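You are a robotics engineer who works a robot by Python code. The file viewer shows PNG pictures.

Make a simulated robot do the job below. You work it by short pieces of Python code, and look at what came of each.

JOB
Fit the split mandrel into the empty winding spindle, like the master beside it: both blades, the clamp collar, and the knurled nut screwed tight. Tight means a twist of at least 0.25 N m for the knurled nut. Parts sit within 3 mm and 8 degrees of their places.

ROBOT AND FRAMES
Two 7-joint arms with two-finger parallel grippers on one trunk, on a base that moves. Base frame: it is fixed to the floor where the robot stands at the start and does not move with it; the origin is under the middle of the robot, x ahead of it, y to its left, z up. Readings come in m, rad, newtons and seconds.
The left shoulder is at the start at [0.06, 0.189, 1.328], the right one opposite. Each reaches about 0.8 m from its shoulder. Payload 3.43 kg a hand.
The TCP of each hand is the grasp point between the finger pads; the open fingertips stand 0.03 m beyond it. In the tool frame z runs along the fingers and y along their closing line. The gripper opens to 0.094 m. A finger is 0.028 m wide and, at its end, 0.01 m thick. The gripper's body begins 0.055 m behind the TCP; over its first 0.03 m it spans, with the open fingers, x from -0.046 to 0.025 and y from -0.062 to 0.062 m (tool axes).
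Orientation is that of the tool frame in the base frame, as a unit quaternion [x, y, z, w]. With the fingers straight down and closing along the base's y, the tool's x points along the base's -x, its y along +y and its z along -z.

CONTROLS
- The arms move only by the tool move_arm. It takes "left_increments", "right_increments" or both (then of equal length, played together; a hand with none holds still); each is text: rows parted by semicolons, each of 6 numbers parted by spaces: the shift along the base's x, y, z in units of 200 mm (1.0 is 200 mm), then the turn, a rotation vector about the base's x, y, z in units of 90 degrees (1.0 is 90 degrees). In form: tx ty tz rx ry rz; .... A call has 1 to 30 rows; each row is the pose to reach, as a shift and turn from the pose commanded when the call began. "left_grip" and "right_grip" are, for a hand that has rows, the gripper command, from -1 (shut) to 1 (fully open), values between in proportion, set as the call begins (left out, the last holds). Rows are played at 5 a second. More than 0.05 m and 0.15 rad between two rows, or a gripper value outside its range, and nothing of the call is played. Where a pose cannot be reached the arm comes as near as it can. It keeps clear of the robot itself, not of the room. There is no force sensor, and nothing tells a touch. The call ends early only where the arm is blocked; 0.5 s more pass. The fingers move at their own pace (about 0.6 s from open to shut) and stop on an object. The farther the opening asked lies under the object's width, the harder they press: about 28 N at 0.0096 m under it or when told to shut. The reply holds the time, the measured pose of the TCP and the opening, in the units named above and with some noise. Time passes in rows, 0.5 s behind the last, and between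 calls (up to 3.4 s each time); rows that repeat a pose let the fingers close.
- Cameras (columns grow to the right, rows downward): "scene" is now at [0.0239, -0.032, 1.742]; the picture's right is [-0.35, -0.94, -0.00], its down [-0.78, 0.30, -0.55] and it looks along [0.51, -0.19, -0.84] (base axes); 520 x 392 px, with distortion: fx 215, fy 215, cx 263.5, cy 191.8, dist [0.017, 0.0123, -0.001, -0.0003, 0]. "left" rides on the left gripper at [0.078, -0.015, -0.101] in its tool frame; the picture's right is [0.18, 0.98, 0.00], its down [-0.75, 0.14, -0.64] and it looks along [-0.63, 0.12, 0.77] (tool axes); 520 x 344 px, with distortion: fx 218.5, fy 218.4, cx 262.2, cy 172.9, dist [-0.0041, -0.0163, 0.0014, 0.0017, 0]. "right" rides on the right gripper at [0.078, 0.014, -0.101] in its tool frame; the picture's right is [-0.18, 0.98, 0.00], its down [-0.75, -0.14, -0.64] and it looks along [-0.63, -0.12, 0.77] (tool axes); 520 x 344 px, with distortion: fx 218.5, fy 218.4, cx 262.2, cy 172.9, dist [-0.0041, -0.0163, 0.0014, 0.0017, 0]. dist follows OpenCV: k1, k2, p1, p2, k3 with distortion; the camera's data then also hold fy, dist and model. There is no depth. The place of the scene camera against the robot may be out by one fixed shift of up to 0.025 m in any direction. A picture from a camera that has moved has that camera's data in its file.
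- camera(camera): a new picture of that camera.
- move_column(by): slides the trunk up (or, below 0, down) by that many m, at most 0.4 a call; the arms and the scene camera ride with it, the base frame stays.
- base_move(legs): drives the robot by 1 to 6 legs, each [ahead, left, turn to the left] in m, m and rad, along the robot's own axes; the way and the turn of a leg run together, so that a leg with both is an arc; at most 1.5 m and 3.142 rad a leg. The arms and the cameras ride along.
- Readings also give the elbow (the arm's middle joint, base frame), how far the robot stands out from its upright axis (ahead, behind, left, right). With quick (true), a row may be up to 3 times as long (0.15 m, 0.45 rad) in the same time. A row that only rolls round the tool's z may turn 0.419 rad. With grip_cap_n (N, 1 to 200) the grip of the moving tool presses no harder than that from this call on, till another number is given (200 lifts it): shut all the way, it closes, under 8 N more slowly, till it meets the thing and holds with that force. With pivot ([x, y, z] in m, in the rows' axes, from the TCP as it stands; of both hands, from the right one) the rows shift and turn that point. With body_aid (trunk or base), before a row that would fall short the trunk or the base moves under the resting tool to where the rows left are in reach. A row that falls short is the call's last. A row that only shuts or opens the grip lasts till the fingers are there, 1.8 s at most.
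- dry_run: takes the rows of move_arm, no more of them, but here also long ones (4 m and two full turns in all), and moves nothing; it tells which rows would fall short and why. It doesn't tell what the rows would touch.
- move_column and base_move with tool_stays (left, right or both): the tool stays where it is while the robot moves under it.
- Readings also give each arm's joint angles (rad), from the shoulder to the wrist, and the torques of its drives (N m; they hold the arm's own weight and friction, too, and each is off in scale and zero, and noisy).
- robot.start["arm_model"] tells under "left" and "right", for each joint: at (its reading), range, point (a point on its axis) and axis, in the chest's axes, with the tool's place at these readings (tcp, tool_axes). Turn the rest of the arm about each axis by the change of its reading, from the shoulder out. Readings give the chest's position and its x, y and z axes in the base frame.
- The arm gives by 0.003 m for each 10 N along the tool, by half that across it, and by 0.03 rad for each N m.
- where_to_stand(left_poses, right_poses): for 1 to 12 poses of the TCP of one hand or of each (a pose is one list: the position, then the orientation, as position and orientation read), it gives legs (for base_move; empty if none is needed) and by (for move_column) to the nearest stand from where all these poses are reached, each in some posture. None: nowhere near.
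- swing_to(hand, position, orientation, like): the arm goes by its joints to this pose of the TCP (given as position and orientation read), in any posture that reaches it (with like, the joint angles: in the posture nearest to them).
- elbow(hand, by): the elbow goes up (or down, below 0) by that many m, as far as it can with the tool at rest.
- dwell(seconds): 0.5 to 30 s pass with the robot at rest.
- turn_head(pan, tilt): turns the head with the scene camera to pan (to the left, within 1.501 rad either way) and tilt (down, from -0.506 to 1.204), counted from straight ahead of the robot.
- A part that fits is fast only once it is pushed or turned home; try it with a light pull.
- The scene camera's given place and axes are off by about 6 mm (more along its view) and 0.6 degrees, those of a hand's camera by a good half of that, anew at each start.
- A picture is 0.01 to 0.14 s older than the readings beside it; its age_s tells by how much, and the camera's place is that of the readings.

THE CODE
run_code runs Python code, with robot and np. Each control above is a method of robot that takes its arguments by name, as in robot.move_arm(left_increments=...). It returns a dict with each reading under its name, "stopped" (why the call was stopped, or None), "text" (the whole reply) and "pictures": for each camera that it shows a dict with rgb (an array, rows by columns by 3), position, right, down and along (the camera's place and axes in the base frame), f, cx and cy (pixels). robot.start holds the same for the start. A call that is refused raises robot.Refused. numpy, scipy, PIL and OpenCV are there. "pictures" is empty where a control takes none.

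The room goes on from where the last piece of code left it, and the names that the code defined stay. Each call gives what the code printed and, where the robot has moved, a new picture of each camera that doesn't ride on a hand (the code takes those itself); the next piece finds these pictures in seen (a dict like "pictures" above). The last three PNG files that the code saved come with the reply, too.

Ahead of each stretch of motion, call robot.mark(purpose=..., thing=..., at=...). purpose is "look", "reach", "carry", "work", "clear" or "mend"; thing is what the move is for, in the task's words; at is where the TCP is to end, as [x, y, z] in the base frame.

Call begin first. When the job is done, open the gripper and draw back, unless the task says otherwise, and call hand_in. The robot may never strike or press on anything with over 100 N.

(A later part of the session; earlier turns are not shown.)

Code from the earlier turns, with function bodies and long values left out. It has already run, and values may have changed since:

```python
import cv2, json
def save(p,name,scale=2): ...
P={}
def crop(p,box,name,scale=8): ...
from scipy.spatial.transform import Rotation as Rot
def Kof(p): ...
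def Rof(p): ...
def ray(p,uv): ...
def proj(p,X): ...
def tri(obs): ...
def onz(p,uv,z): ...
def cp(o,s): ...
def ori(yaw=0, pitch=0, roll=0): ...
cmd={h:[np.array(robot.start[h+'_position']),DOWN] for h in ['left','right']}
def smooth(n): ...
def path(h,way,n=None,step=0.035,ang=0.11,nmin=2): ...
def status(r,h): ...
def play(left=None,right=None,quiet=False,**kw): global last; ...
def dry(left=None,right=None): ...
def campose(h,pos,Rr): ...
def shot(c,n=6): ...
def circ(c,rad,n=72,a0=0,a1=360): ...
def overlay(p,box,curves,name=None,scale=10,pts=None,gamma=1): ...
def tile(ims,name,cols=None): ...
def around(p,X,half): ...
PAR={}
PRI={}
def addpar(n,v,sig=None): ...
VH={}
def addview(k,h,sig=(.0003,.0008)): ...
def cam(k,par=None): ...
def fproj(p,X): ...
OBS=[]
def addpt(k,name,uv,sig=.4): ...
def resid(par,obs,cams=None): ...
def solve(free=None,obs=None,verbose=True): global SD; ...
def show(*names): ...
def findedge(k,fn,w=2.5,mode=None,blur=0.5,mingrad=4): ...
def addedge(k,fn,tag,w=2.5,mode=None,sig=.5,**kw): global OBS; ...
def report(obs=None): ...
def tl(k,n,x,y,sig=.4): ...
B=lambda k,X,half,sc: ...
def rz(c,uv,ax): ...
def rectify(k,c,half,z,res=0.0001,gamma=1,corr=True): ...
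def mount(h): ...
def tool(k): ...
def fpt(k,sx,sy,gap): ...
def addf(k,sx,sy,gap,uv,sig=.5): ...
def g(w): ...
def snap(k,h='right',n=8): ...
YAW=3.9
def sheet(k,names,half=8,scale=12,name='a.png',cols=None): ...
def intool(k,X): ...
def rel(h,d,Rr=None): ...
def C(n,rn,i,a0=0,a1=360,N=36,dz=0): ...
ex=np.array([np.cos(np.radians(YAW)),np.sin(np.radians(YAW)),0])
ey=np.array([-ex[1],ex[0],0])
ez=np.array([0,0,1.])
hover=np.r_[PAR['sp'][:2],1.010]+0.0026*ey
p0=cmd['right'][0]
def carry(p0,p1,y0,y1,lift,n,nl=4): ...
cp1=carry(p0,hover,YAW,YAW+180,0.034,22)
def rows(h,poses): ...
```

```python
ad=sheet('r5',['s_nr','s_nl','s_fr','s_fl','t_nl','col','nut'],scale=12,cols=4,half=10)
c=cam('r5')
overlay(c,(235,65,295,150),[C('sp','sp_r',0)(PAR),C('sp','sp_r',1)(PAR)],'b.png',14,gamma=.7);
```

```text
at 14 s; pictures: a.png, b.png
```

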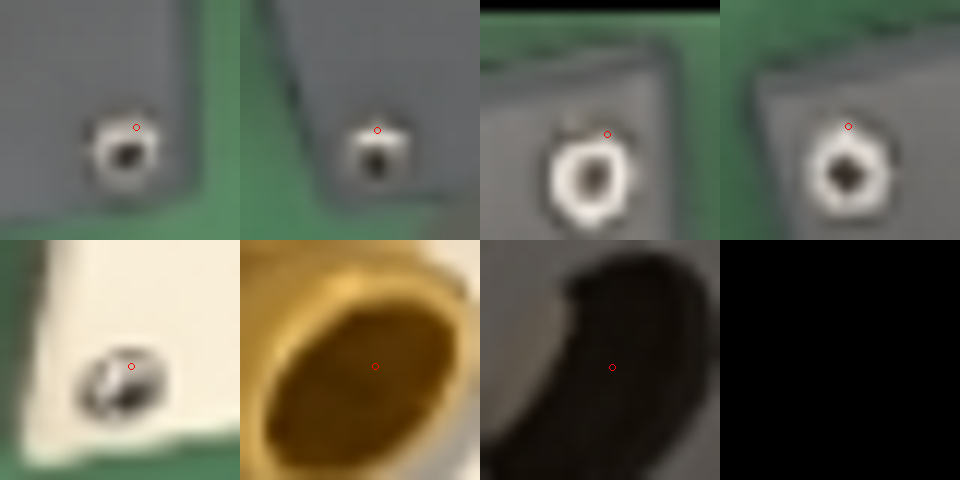

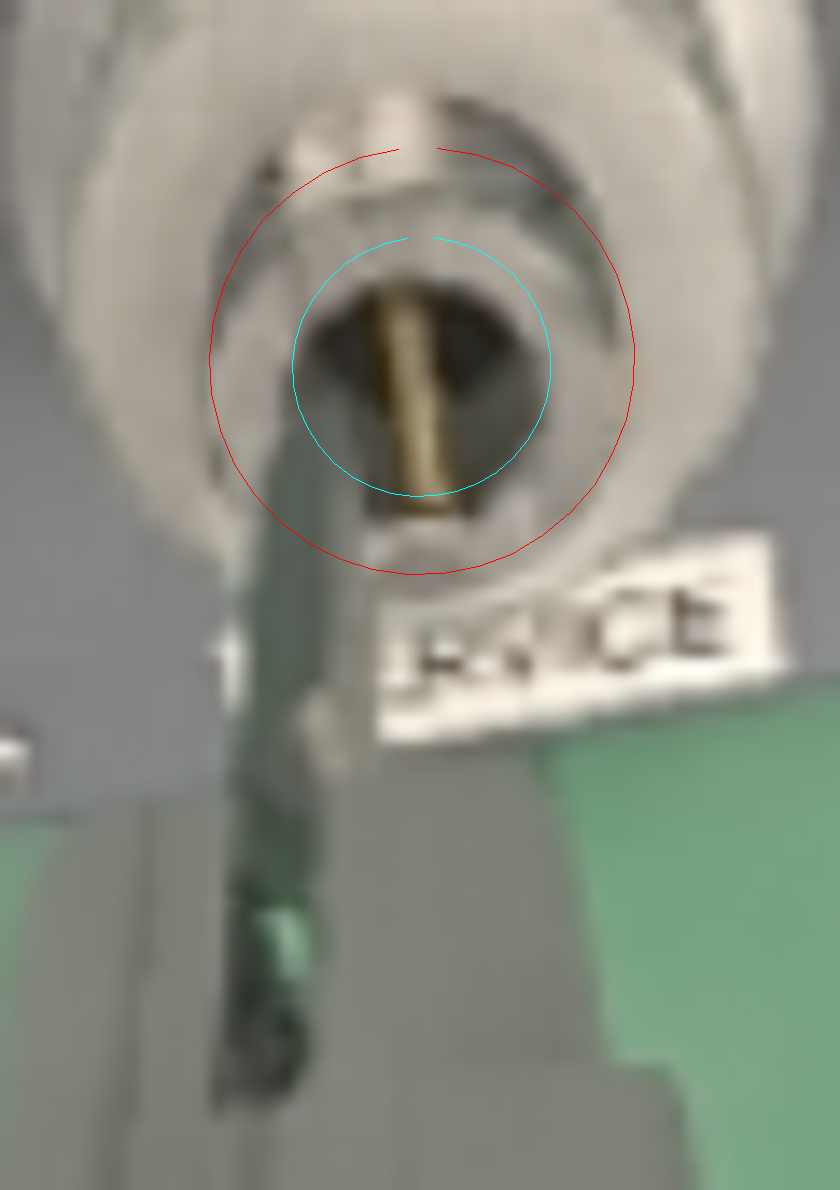

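```python
ad('s_nr',126,154);ad('s_nl',376,160);ad('s_fr',593,177);ad('s_fl',847,174);ad('t_nl',128,390);ad('col',360,384,.6)
c5=cp((235,65),14);addpt('r5','sp',c5(415,402),.5)
# left camera did not move: tie l5 to l1b
P['l5'].update({k:P['l1b'][k] for k in ('position','right','down','along','_R')})
print('left shift px',cv2.phaseCorrelate(P['l1b']['f32'][10:110,300:460,1].astype(np.float64),P['l5']['f32'][10:110,300:460,1].astype(np.float64)))
solve([n for n in PAR if n not in('sp_r','col_fz','v_l5')]);report([o for o in OBS if o['k']=='r5']);show('m_left','m_right','fing','sp','nut','col','tipR',*['v_'+k for k in VH])
PAR['v_l5']=PAR['v_l1b'].copy()
c=cam('r5')
overlay(c,(235,65,295,150),[C('sp','sp_r',0)(PAR),C('sp','sp_r',1)(PAR)],'a.png',14,gamma=.7)
overlay(cam('l5'),(50,40,120,160),[C('sp','sp_r',0)(PAR),C('sp','sp_r',1)(PAR)],'b.png',10,gamma=.8);
```

```text
left shift px ((-0.5992558640128607, 0.5658403331892927), 0.9809566325685873)
cost 40.98832867607881 n 411
r5 s_nr 2 rms px 0.11 | r5 s_nl 2 rms px 0.10 | r5 s_fr 2 rms px 0.19 | r5 s_fl 2 rms px 0.34 | r5 t_nl 2 rms px 0.24 | r5 col 2 rms px 0.64 | r5 sp 2 rms px 0.17 | 
m_left [-1.22 -0.81 -0.77 -3.02 -2.72  0.84] +- [0.46 0.79 0.85 2.84 2.09 1.92]
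m_right [ 1.84  0.    2.2   1.56  2.38 -1.23] +- [0.37 0.74 0.75 2.11 1.81 1.67]
fing [13.59 29.41  0.47  0.59] +- [0.19 0.84 0.61 0.32]
sp [545.81   8.7  899.68] +- [0.39 0.42 1.  ]
nut [ 567.71 -249.87  851.98] +- [0.5  0.49 1.45]
col [ 535.51 -185.25  851.22] +- [0.33 0.29 1.23]
tipR [ 591.51 -289.9   929.93] +- [0.81 0.87 1.35]
v_right0 [ 0.14  0.51 -0.03 -1.71  0.42  0.14] +- [0.54 0.53 0.55 1.26 1.19 1.29]
v_r1b [-0.23 -0.55 -0.52  1.53  0.27 -0.84] +- [0.42 0.4  0.41 1.27 1.11 1.07]
v_left0 [ 0.47  0.33 -0.24 -0.75  0.81  0.35] +- [0.51 0.53 0.55 1.35 1.25 1.34]
v_l1b [-0.52  0.16 -0.28  0.06 -0.91 -0.73] +- [0.53 0.54 0.56 1.4  1.3  1.36]
v_r2 [-0.15 -0.43  0.53  0.04  0.42  0.44] +- [0.34 0.35 0.33 1.29 1.06 1.03]
v_r3 [ 0.07  0.08  0.1  -0.04  0.04 -0.36] +- [0.25 0.25 0.26 0.76 0.73 0.72]
v_r4 [-0. -0.  0. -0. -0.  0.] +- [0.3 0.3 0.3 0.8 0.8 0.8]
v_r5 [ 0.03 -0.1  -0.    0.26 -0.27  0.4 ] +- [0.28 0.29 0.29 0.79 0.76 0.78]
v_l5 [0. 0. 0. 0. 0. 0.] +- [0.]
at 14 s; pictures: a.png, b.png
```

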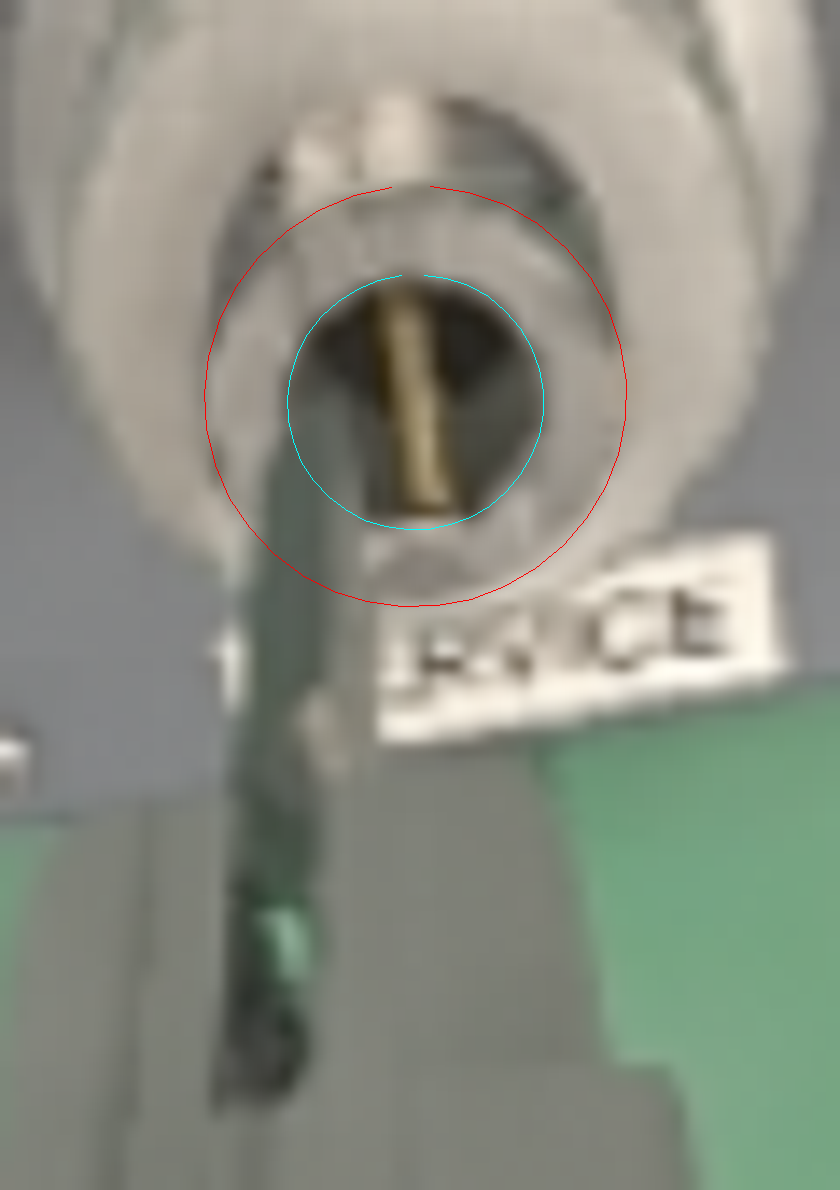

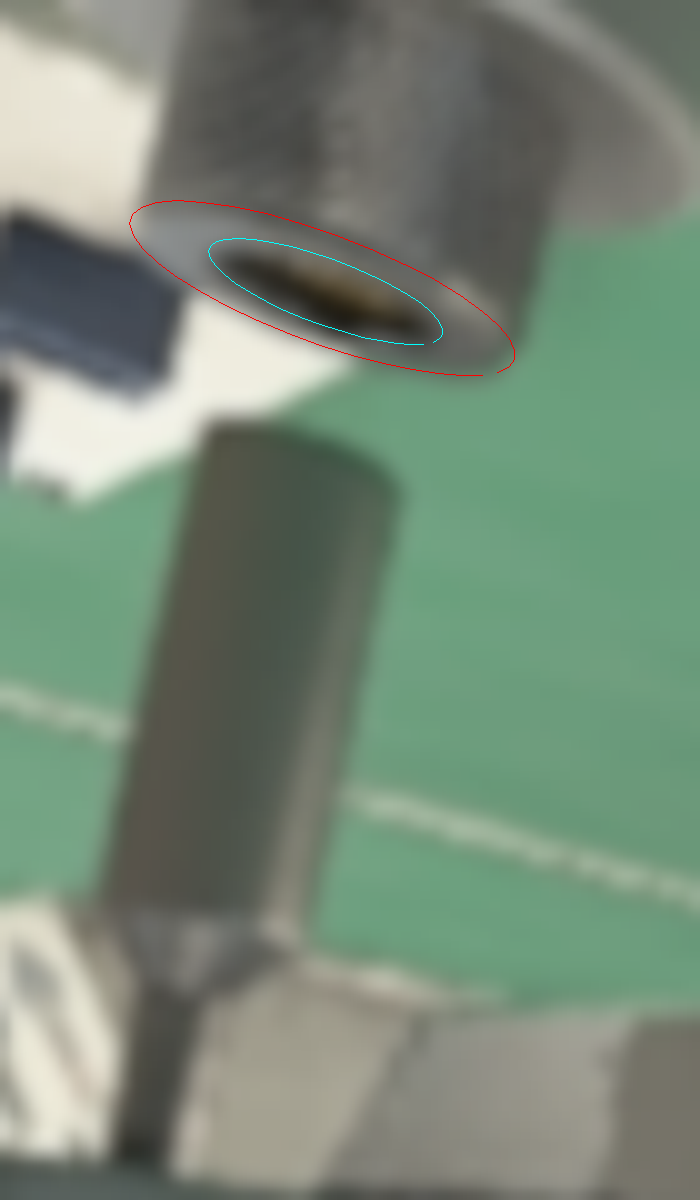

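```python
snap('l5','left')
def sil(k,prof3,side):
    """prof3: (H,N,3) profiles; pick extreme azimuth point seen from camera k"""
    o=P[k]['position']; d=prof3[...,:2]-o[:2]; m=d.mean(1,keepdims=True)
    ang=np.arctan2(m[...,0]*d[...,1]-m[...,1]*d[...,0],(m*d).sum(-1)); j=(side*ang).argmax(1)
    return prof3[np.arange(len(j)),j]
def cylsil(k,n,rn,i,z0,z1,side,N=10):
    def fn(par):
        c=par[n];o=P[k]['position'];d=c[:2]-o[:2];D=np.linalg.norm(d);r=par[rn][i];u=d/D;v=np.array([-u[1],u[0]]);s=r/D
        xy=c[:2]-u*r*s+side*v*r*np.sqrt(1-s*s);return np.c_[np.tile(xy,(N,1)),c[2]+np.linspace(z0,z1,N)]
    return fn
addpar('boss_r',[0.0148],.001);addpar('body',[0.0272,0.8765],.003)
def bodyc(a0,a1,N=14): return lambda par:circ([par['sp'][0],par['sp'][1],par['body'][1]],par['body'][0],N,a0,a1)
def bodysil(k,side):
    f=cylsil(k,'sp','body',0,-0.05,-0.03,side); return f
def leftstatic(k,top=True):
    for sd in (1,-1):
        addedge(k,cylsil(k,'sp','boss_r',0,-0.012,-0.003,sd),'boss%d'%sd,w=2)
        addedge(k,bodysil(k,sd),'bodysil%d'%sd,w=2)
    if top: addedge(k,C('sp','sp_r',0,-130,-30,14),'top',w=2)
    addedge(k,bodyc(-50,0),'body1',w=2);addedge(k,bodyc(175,215),'body2',w=2)
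PRI['sp_r']=(PAR['sp_r'].copy(),np.array([.0005,.0005]))
for k in ['l1b','l5']: leftstatic(k)
addedge('r1b',C('sp','sp_r',0),'top',w=1.5);addedge('r1b',C('sp','sp_r',1),'bore',w=1.5)
addedge('r5',C('sp','sp_r',1,-140,50),'bore',w=1.5)
addpar('bl1',[0.5445,0.0110,0.9135,0,0],[.01,.01,.01,.03,.03]); addpar('blgeo',[0.0075,0.0005],[.0005,.0005])
def blade(par,n,yaw,hs,R=None):
    """D-profiles at heights hs above the foot. yaw: direction of the flat line; round side toward local -y"""
    b=par[n];Rr=par['blgeo'][0] if R is None else R;f=par['blgeo'][1];a0=np.arcsin(f/Rr);a=np.linspace(np.pi+a0,2*np.pi-a0,41)
    loc=np.c_[Rr*np.cos(a),Rr*np.sin(a),np.zeros(41)];M=(Rot.from_rotvec([b[3],b[4],0])*Rot.from_euler('z',yaw,degrees=True)).as_matrix()
    return np.array([b[:3]+(loc+[0,0,h])@M.T for h in hs])
Y1=YAW+180
def bsil(k,n,yaw,h0,h1,side,N=12,R=None): return lambda par:sil(k,blade(par,n,yaw,np.linspace(h0,h1,N),R),side)
def bedge(n,yaw,h0,h1,j,N=12): return lambda par:blade(par,n,yaw,np.linspace(h0,h1,N))[:,j]
def bfoot(n,yaw,j0,j1): return lambda par:blade(par,n,yaw,[0])[0,j0:j1:2]
def wire(n,yaw,H=0.041):
    b=blade(PAR,n,yaw,[0,H]); return [np.r_[b[0],b[0,:1]],np.r_[b[1],b[1,:1]],b[:,0],b[:,-1]]
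for it in range(2):
    for sd in (1,-1): addedge('l5',bsil('l5','bl1',Y1,0.004,0.036,sd),'bl%d'%sd,w=3)
    addedge('l5',bfoot('bl1',Y1,8,34),'foot',w=3)
    solve(['bl1','v_l5','boss_r','body','sp_r'],verbose=False)
show('bl1')
def edgepts(k): return np.concatenate([o['uv'] for o in OBS if o['k']==k])
overlay(cam('l5'),(40,10,130,150),wire('bl1',Y1),'b.png',9,gamma=.8,pts=edgepts('l5'))
overlay(cam('r5'),(240,75,285,130),wire('bl1',Y1),'a.png',20,gamma=.8);
crop(P['r5'],(240,75,285,130),'c.png',20);
```

```text
l5 tool [0.5784 0.1909 0.9741] -cmd mm [ 0.3674 -0.0511 -0.8622] rot-cmd deg [ 0.0405 -0.2638  0.0798]
bl1 [542.19  12.31 915.61  18.56   3.72] +- [ 1.96  6.17  1.99 27.66 18.28]
at 14 s; pictures: b.png, a.png, c.png
```

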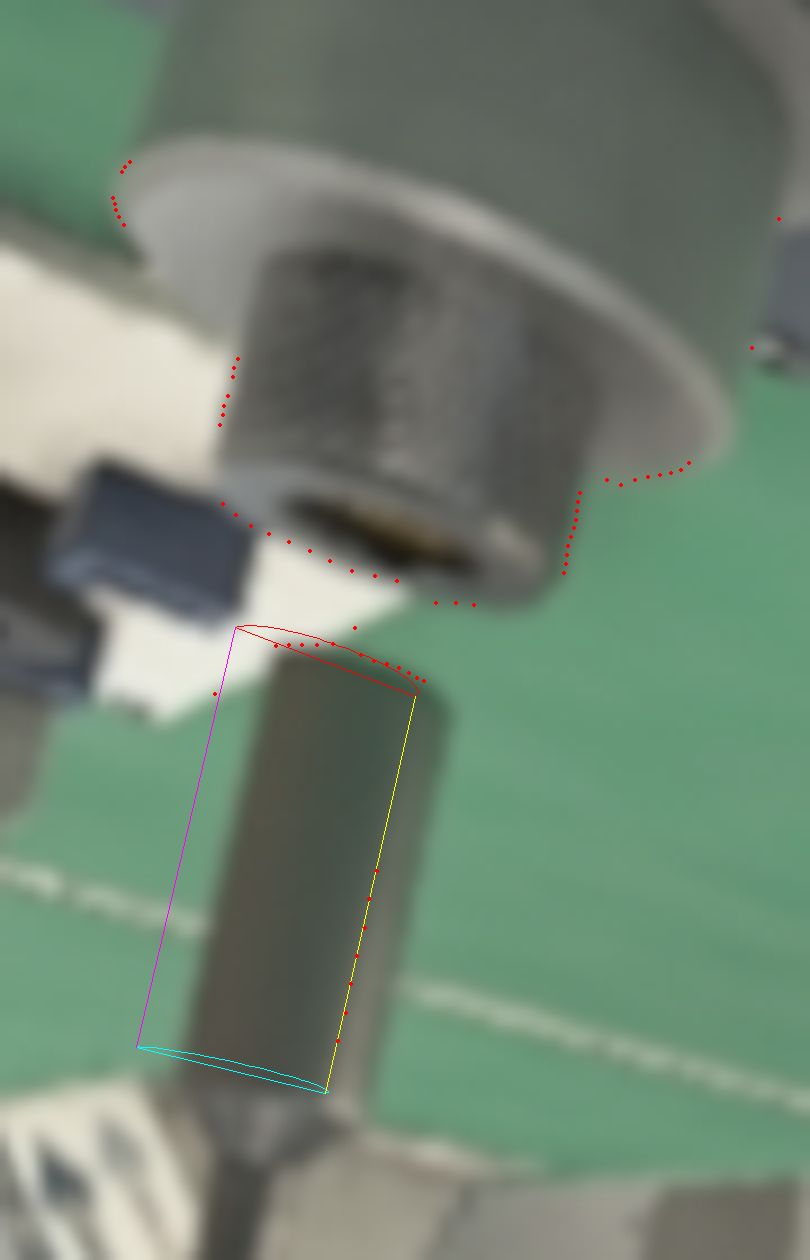

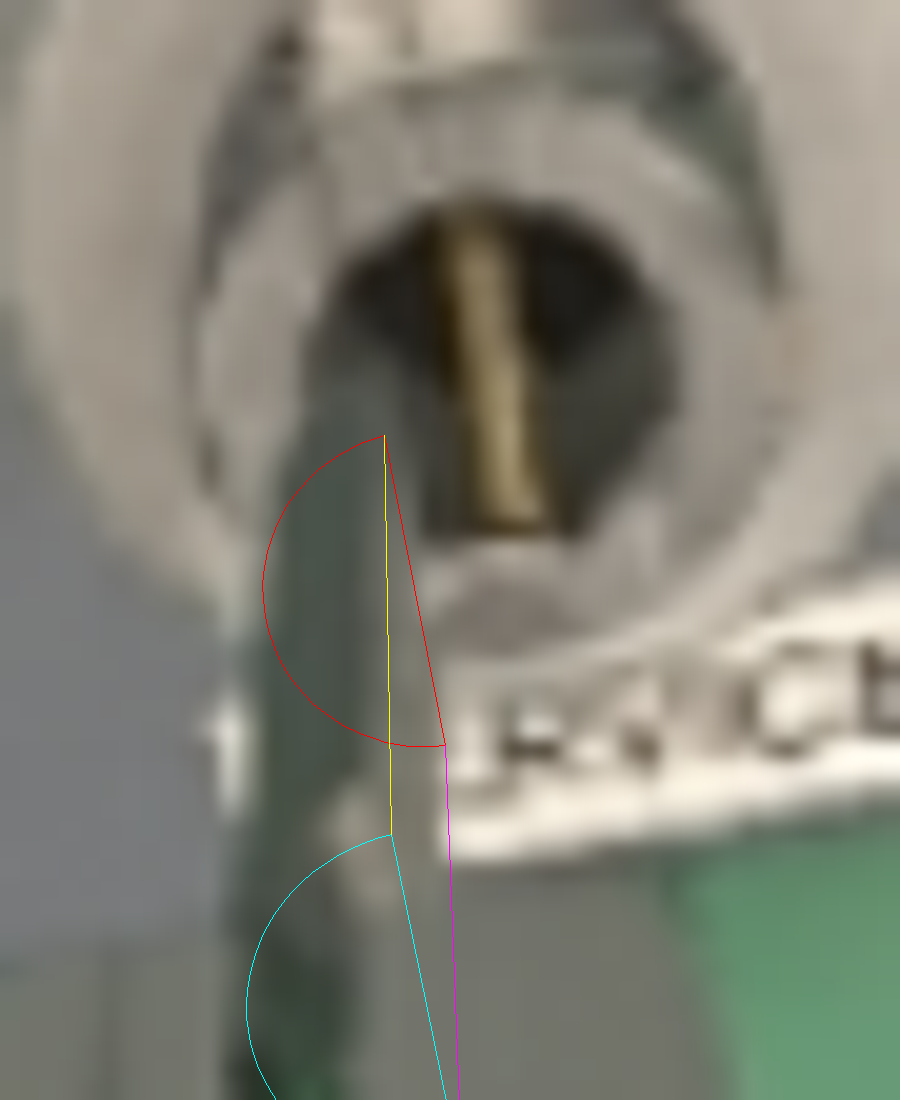

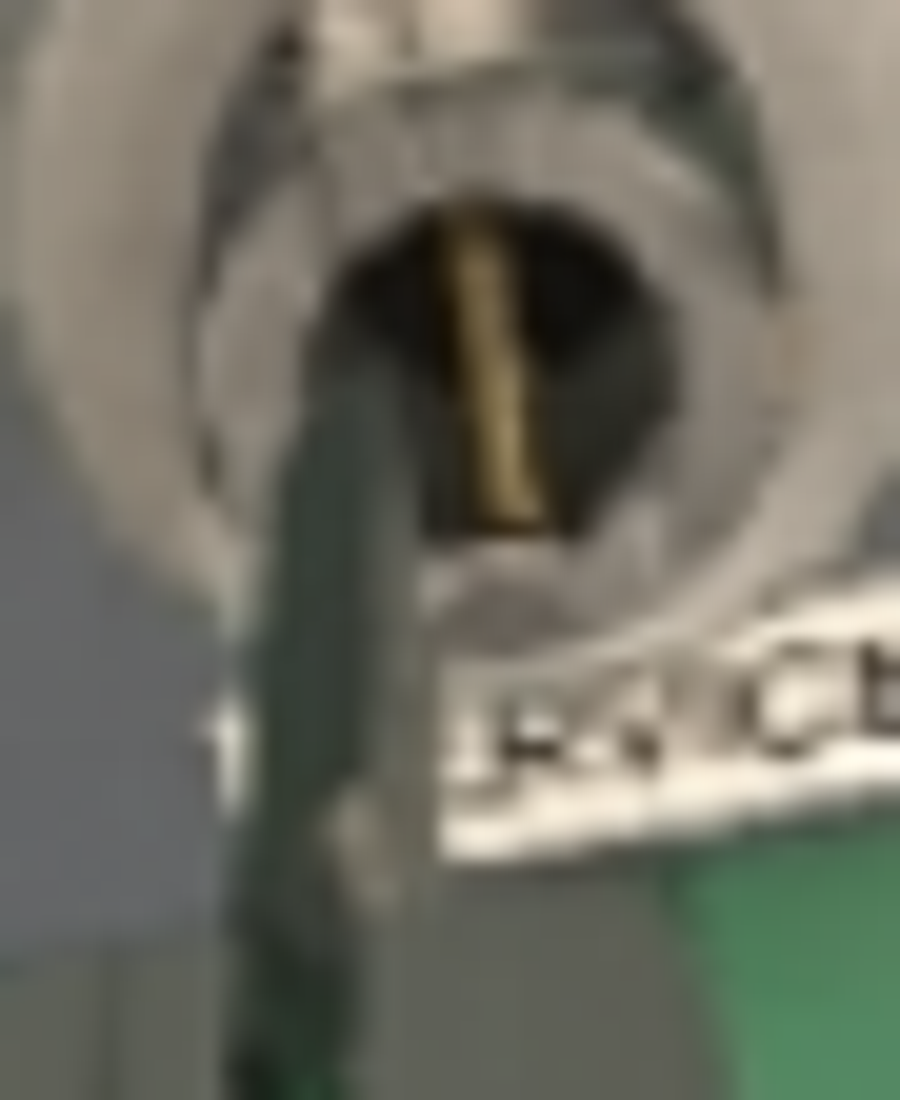

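```python
PAR['bl1']=np.array([0.5455,0.0115,0.9156,0,0.])
for it in range(2):
    for sd in (1,-1): addedge('l5',bsil('l5','bl1',Y1,0.004,0.036,sd),'bl%d'%sd,w=2,mingrad=3)
    addedge('l5',bfoot('bl1',Y1,8,34),'foot',w=2)
    addedge('r5',bsil('r5','bl1',Y1,0.002,0.03,-1),'bl-1',w=1.2); addedge('r5',bsil('r5','bl1',Y1,0.0,0.008,1,N=6),'bl1',w=1.2)
    solve(['bl1','blgeo','v_l5','boss_r','body','sp_r'],verbose=False)
solve([n for n in PAR if n not in('col_fz',)]);show('bl1','blgeo','sp','sp_r','boss_r','body','m_right','v_r5','v_l5')
report([o for o in OBS if o['k'] in('l5','r5')])
d=PAR['bl1'][:3]-PAR['sp'];print('foot axis from bore centre (along, across, up) mm',d@ex*1000,d@ey*1000,d[2]*1000)
print('in tool',intool('r5',PAR['bl1'][:3])*1000)
overlay(cam('l5'),(40,10,130,150),wire('bl1',Y1),'b.png',9,gamma=.8,pts=edgepts('l5'))
overlay(cam('r5'),(240,75,285,130),wire('bl1',Y1)+[C('sp','sp_r',1)(PAR),np.array([PAR['sp']-ex*.009-ez*.002,PAR['sp']+ex*.009-ez*.002])],'a.png',20,gamma=.8,pts=edgepts('r5'));
rectify('r5',PAR['sp'],0.016,0.898,0.00004,.7).save('c.png')
```

```text
cost 89.62715549767695 n 706
bl1 [545.75  11.55 915.22   2.75   7.81] +- [ 0.34  0.41  0.75 12.8   8.92]
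blgeo [7.8  1.01] +- [0.1  0.29]
sp [546.03   8.86 899.46] +- [0.28 0.3  0.76]
sp_r [14.1   8.73] +- [0.09 0.08]
boss_r [14.66] +- [0.07]
body [ 26.76 876.32] +- [0.1  0.76]
m_right [ 1.86 -0.2   2.01  0.97  1.9  -1.45] +- [0.36 0.65 0.63 1.8  1.74 1.52]
v_r5 [-0.05 -0.17 -0.03  0.31 -0.33  0.41] +- [0.27 0.29 0.29 0.79 0.76 0.77]
v_l5 [-0.22  0.09 -0.1  -0.17 -0.43 -0.13] +- [0.27 0.27 0.28 0.76 0.76 0.77]
r5 s_nr 2 rms px 0.11 | r5 s_nl 2 rms px 0.13 | r5 s_fr 2 rms px 0.14 | r5 s_fl 2 rms px 0.29 | r5 t_nl 2 rms px 0.23 | r5 col 2 rms px 0.73 | r5 sp 2 rms px 0.12 | l5 boss1 10 rms px 0.18 | l5 bodysil1 2 rms px 0.15 | l5 boss-1 7 rms px 0.08 | l5 top 13 rms px 0.39 | l5 body1 8 rms px 0.60 | l5 body2 8 rms px 0.11 | r5 bore 36 rms px 0.24 | l5 bl1 12 rms px 0.13 | l5 bl-1 12 rms px 0.17 | l5 foot 12 rms px 0.29 | r5 bl-1 12 rms px 0.23 | r5 bl1 6 rms px 0.17 | 
foot axis from bore centre (along, across, up) mm -0.09331278860599686 2.7090449473562397 15.756743920885775
in tool [ 1.5002  1.6916 95.5797]
at 14 s; pictures: b.png, a.png, c.png
```

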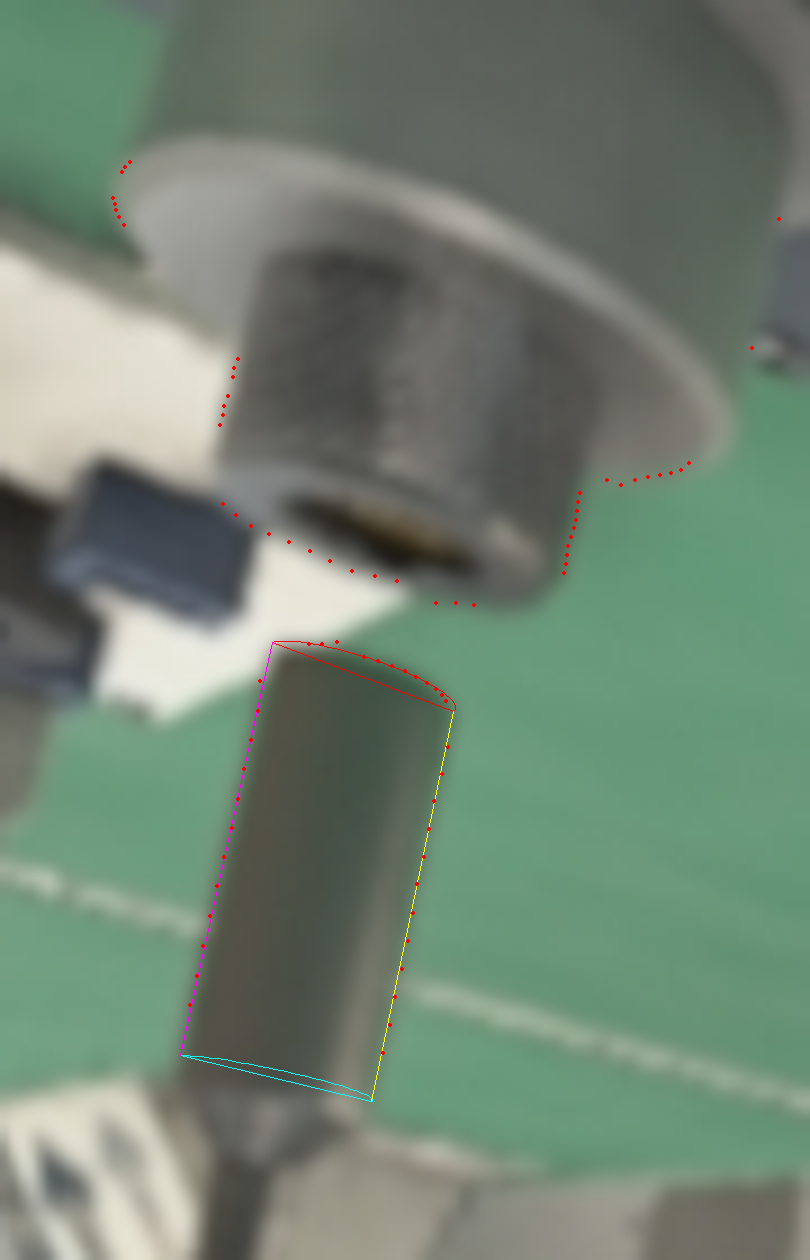

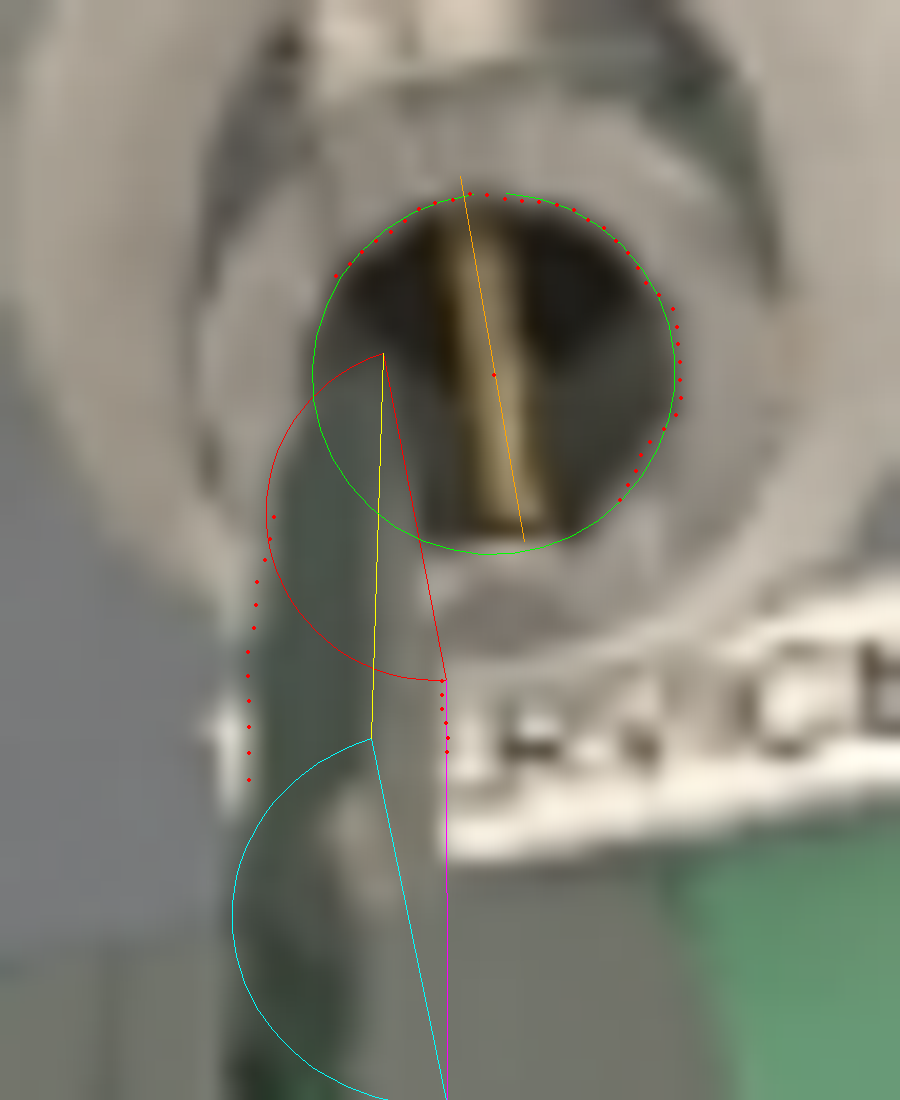

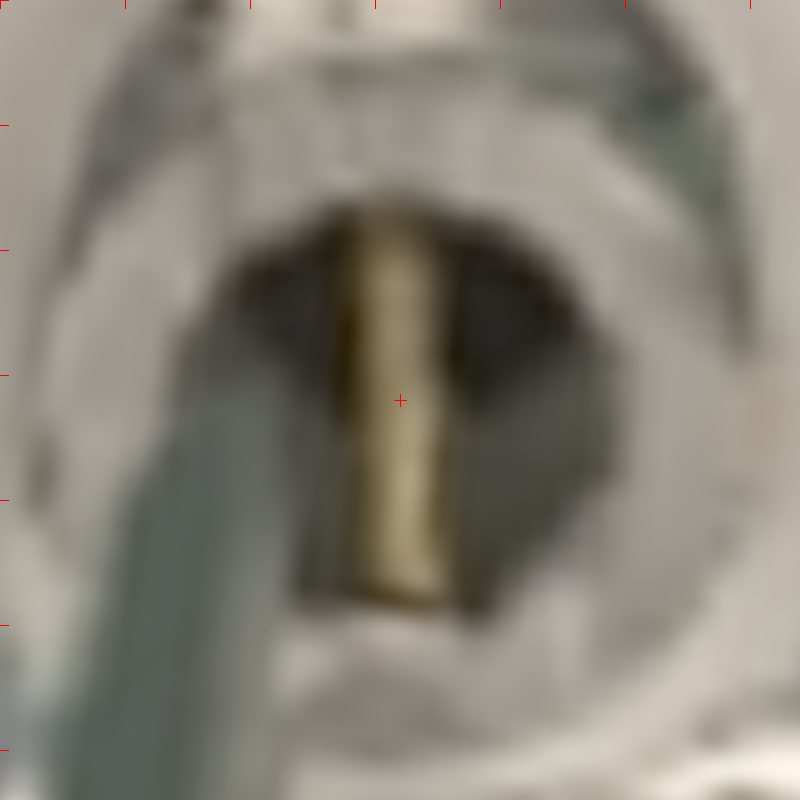

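```python
r=play(right=path('right',[rel('right',-0.0023*ey+0.0001*ex-0.0135*ez)],n=4))
snap('r6');snap('l6','left')
dT=tool('r6')[0]-tool('r5')[0]
addpar('bl1b',np.r_[PAR['bl1'][:3]+dT,PAR['bl1'][3:]],[.01,.01,.01,.01,.01])
ad=sheet('r6',['s_nr','s_nl','s_fr','s_fl'],scale=12,cols=4,half=10)
overlay(cam('l6'),(40,10,130,150),wire('bl1b',Y1)+[C('sp','sp_r',0)(PAR)],'b.png',9,gamma=.8)
tile([overlay(cam('r6'),(240,75,285,130),wire('bl1b',Y1)+[C('sp','sp_r',1)(PAR),np.array([PAR['sp']-ex*.009-ez*.002,PAR['sp']+ex*.009-ez*.002])],None,16,gamma=.8),overlay(cam('r6'),(240,75,285,130),[],None,16,gamma=.7)],'c.png')
```

```text
right pos [0.5467 0.0107 0.9971] err mm [-0.2461  2.252   0.6   ] rot err deg [-0.0039  0.1146 -0.0015] gap 0.0024
   q [-0.389, 1.22, 0.038, 1.121, 0.0, 0.763, -2.82] tq [-1.06, -17.16, -8.73, -4.4, -0.14, -0.17, 0.06]
r6 tool [0.5455 0.0081 0.9968] -cmd mm [-1.4198 -0.3063  0.2806] rot-cmd deg [ 0.0172  0.2749 -0.0945]
l6 tool [0.5785 0.191  0.9741] -cmd mm [ 0.4678 -0.0488 -0.8681] rot-cmd deg [ 0.0409 -0.261   0.081 ]
at 15 s; pictures: scene, a.png, b.png, c.png
```

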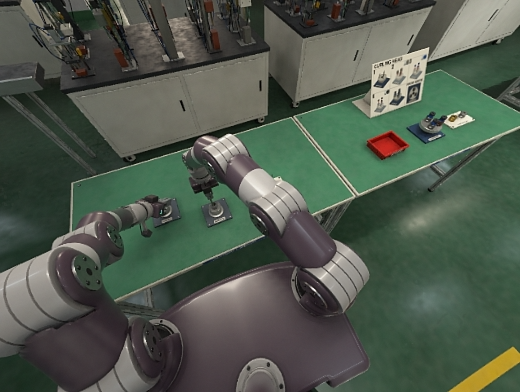

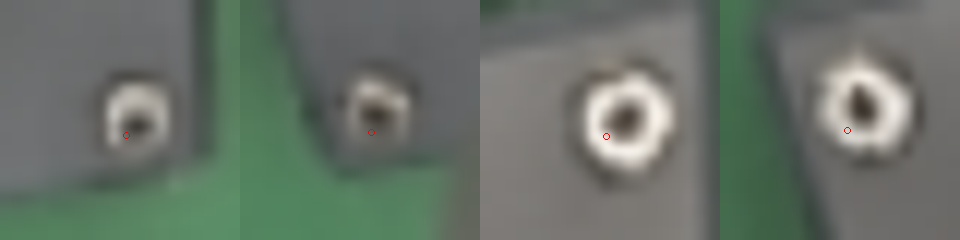

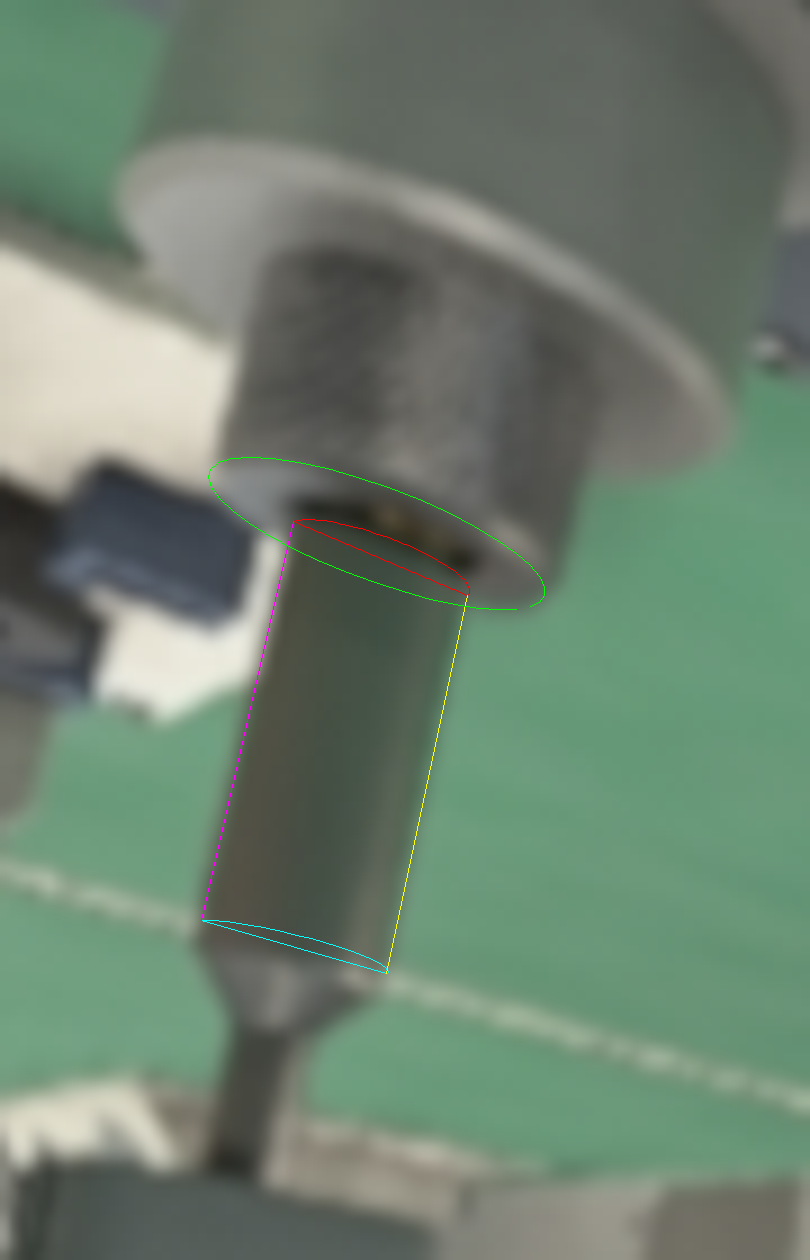

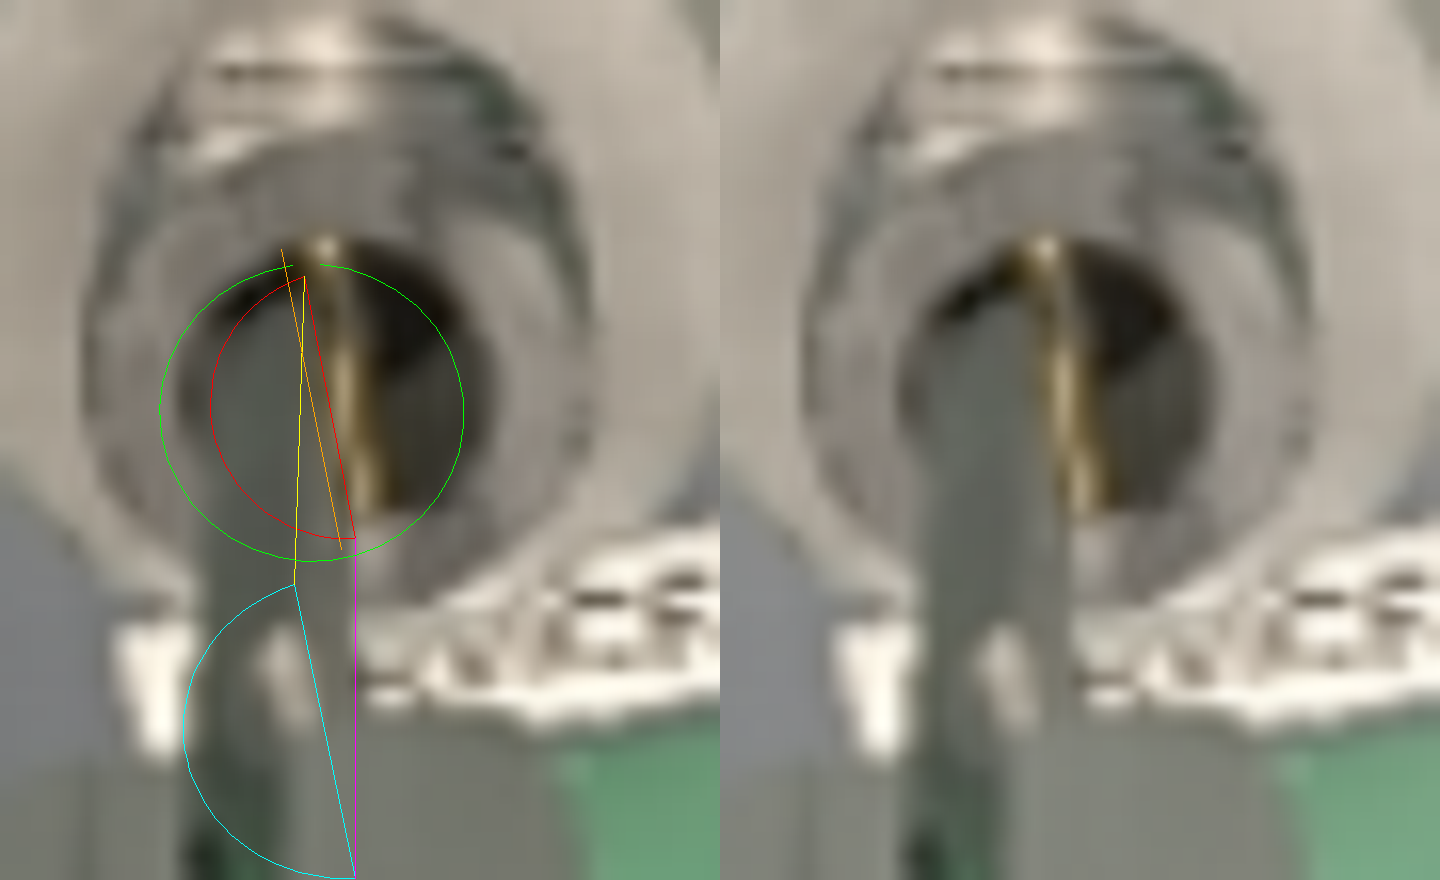

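```python
def loose(k): PRI['v_'+k]=(np.zeros(6),np.array([.001]*3+[.0015]*3))
for k in VH: loose(k)
_snap=snap
def snap(k,h='right',n=8):
    p=_snap(k,h,n); loose(k); return p
ad('s_nr',136,124);ad('s_nl',377,117);ad('s_fr',627,120);ad('s_fl',863,105)
solve(['v_r6'],verbose=False)
addedge('r6',C('sp','sp_r',1,-130,60),'bore',w=1.2); leftstatic('l6')
def fromtool(k,Xt):
    c=cam(k); t,M=mount(VH[k]); m=PAR['m_'+VH[k]]
    Xc=Rot.from_rotvec(m[3:]).inv().apply(M.T@(np.array(Xt)-t)-m[:3]); return c['position']+Rof(c)@Xc
solve(['v_r6','v_l6'],verbose=False)
PAR['bl1b'][:3]=fromtool('r6',intool('r5',PAR['bl1'][:3]))
d=PAR['bl1b'][:3]-PAR['sp'];print('carried over: ',d@ex*1000,d@ey*1000,d[2]*1000)
for sd in (1,-1): addedge('l6',bsil('l6','bl1b',Y1,0.006,0.036,sd),'bl%d'%sd,w=2,mingrad=3)
addedge('r6',bsil('r6','bl1b',Y1,0.008,0.03,-1),'bl-1',w=1.2); addedge('r6',bsil('r6','bl1b',Y1,0.0,0.012,1,N=6),'bl1',w=1.2)
PRI['bl1b']=(PAR['bl1b'].copy(),np.array([.002,.002,.0003,.003,.003]))
solve([n for n in PAR if n not in('col_fz',)]);show('bl1b','blgeo','sp','sp_r','v_r6','v_l6','v_r5')
d=PAR['bl1b'][:3]-PAR['sp'];print('fit: ',d@ex*1000,d@ey*1000,d[2]*1000)
print('true tool r5,r6',fromtool('r5',[0,0,0]),fromtool('r6',[0,0,0]))
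tile([overlay(cam('r6'),(240,75,285,130),wire('bl1b',Y1)+[C('sp','sp_r',1)(PAR),np.array([PAR['sp']-ex*.009-ez*.002,PAR['sp']+ex*.009-ez*.002])],None,16,gamma=.8,pts=edgepts('r6')),rectify('r6',PAR['sp'],0.016,0.898,0.00004,.7)],'c.png')
```

```text
carried over:  -0.5135148452933967 -0.4362972045794926 1.8743246584732587
cost 102.93175626714161 n 862
bl1b [546.13   8.19 901.34   3.74   7.15] +- [0.46 0.54 0.3  2.92 2.82]
blgeo [7.77 1.04] +- [0.08 0.22]
sp [546.58   8.41 899.4 ] +- [0.44 0.48 0.9 ]
sp_r [14.09  8.77] +- [0.1  0.07]
v_r6 [-1.37  0.22  0.31 -0.23  0.43 -0.38] +- [0.56 0.62 0.75 1.39 1.39 1.39]
v_l6 [-0.52  0.16 -0.47  0.15 -0.37 -0.09] +- [0.66 0.62 0.68 1.38 1.42 1.41]
v_r5 [ 0.43 -0.98 -0.28  0.83 -1.23  1.28] +- [0.57 0.62 0.7  1.39 1.31 1.32]
fit:  -0.4594738816619097 -0.1908047533759872 1.93876740100829
true tool r5,r6 [0.5453 0.0126 1.0104] [0.5453 0.0095 0.9967]
at 15 s; pictures: c.png
```

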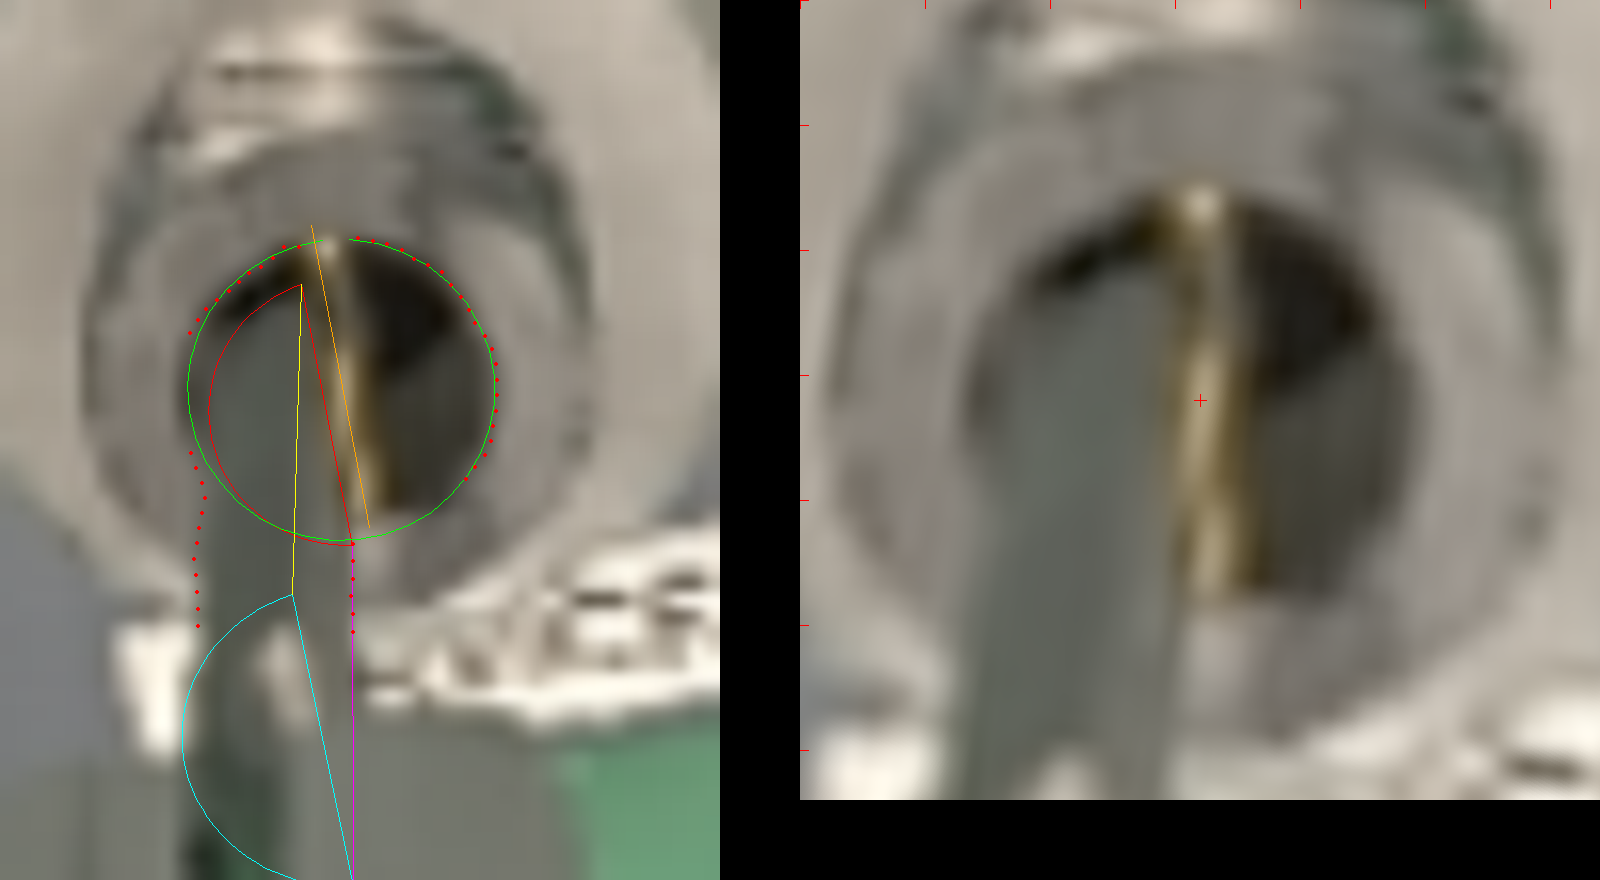

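```python
c0=cmd['right'][0].copy(); R1=cmd['right'][1]; a=c0+0.0006*ey+0.0004*ex
r=play(right=[(a-0.0005*ez,R1),(a-0.003*ez,R1),(a-0.006*ez,R1),(a-0.009*ez,R1)])
snap('r7',n=4);snap('l7','left',n=4)
lag=tool('r7')[0][2]-cmd['right'][0][2]; print('lag',lag)
if lag<0.0028:
    r=play(right=[(a-z*ez,R1) for z in (0.013,0.017,0.020,0.022,0.023)])
    snap('r8');snap('l8','left')
    crop(P['l8'],(40,10,130,170),'b.png',7);crop(P['r8'],(225,65,305,165),'a.png',10)
else:
    crop(P['l7'],(40,10,130,170),'b.png',7);crop(P['r7'],(225,65,305,165),'a.png',10)
```

```text
right pos [0.5455 0.0109 0.9884] err mm [-1.8044  1.8262  0.9   ] rot err deg [-0.1185  0.1107 -0.1161] gap 0.0024
   q [-0.391, 1.244, 0.04, 1.101, -0.002, 0.757, -2.817] tq [-0.56, -17.19, -8.82, -4.53, -0.03, -0.26, 0.0]
r7 tool [0.546  0.0105 0.9895] -cmd mm [-1.28    1.3979  1.9698] rot-cmd deg [-0.1437  0.213  -0.031 ]
l7 tool [0.5785 0.1909 0.9741] -cmd mm [ 0.4696 -0.1429 -0.8783] rot-cmd deg [ 0.0476 -0.2594  0.0831]
lag 0.001969766959121322
right pos [0.545  0.0105 0.9748] err mm [-2.3044  1.4262  1.3   ] rot err deg [-0.1185  0.1107 -0.1161] gap 0.0024
   q [-0.391, 1.281, 0.042, 1.073, -0.002, 0.747, -2.817] tq [-0.65, -16.92, -8.94, -4.64, -0.06, -0.29, 0.1]
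r8 tool [0.5451 0.0106 0.975 ] -cmd mm [-2.2377  1.563   1.4783] rot-cmd deg [-0.1973  0.3705 -0.1465]
l8 tool [0.5784 0.1908 0.9741] -cmd mm [ 0.3668 -0.1508 -0.8679] rot-cmd deg [ 0.043  -0.2623  0.0796]
at 17 s; pictures: scene, b.png, a.png
```

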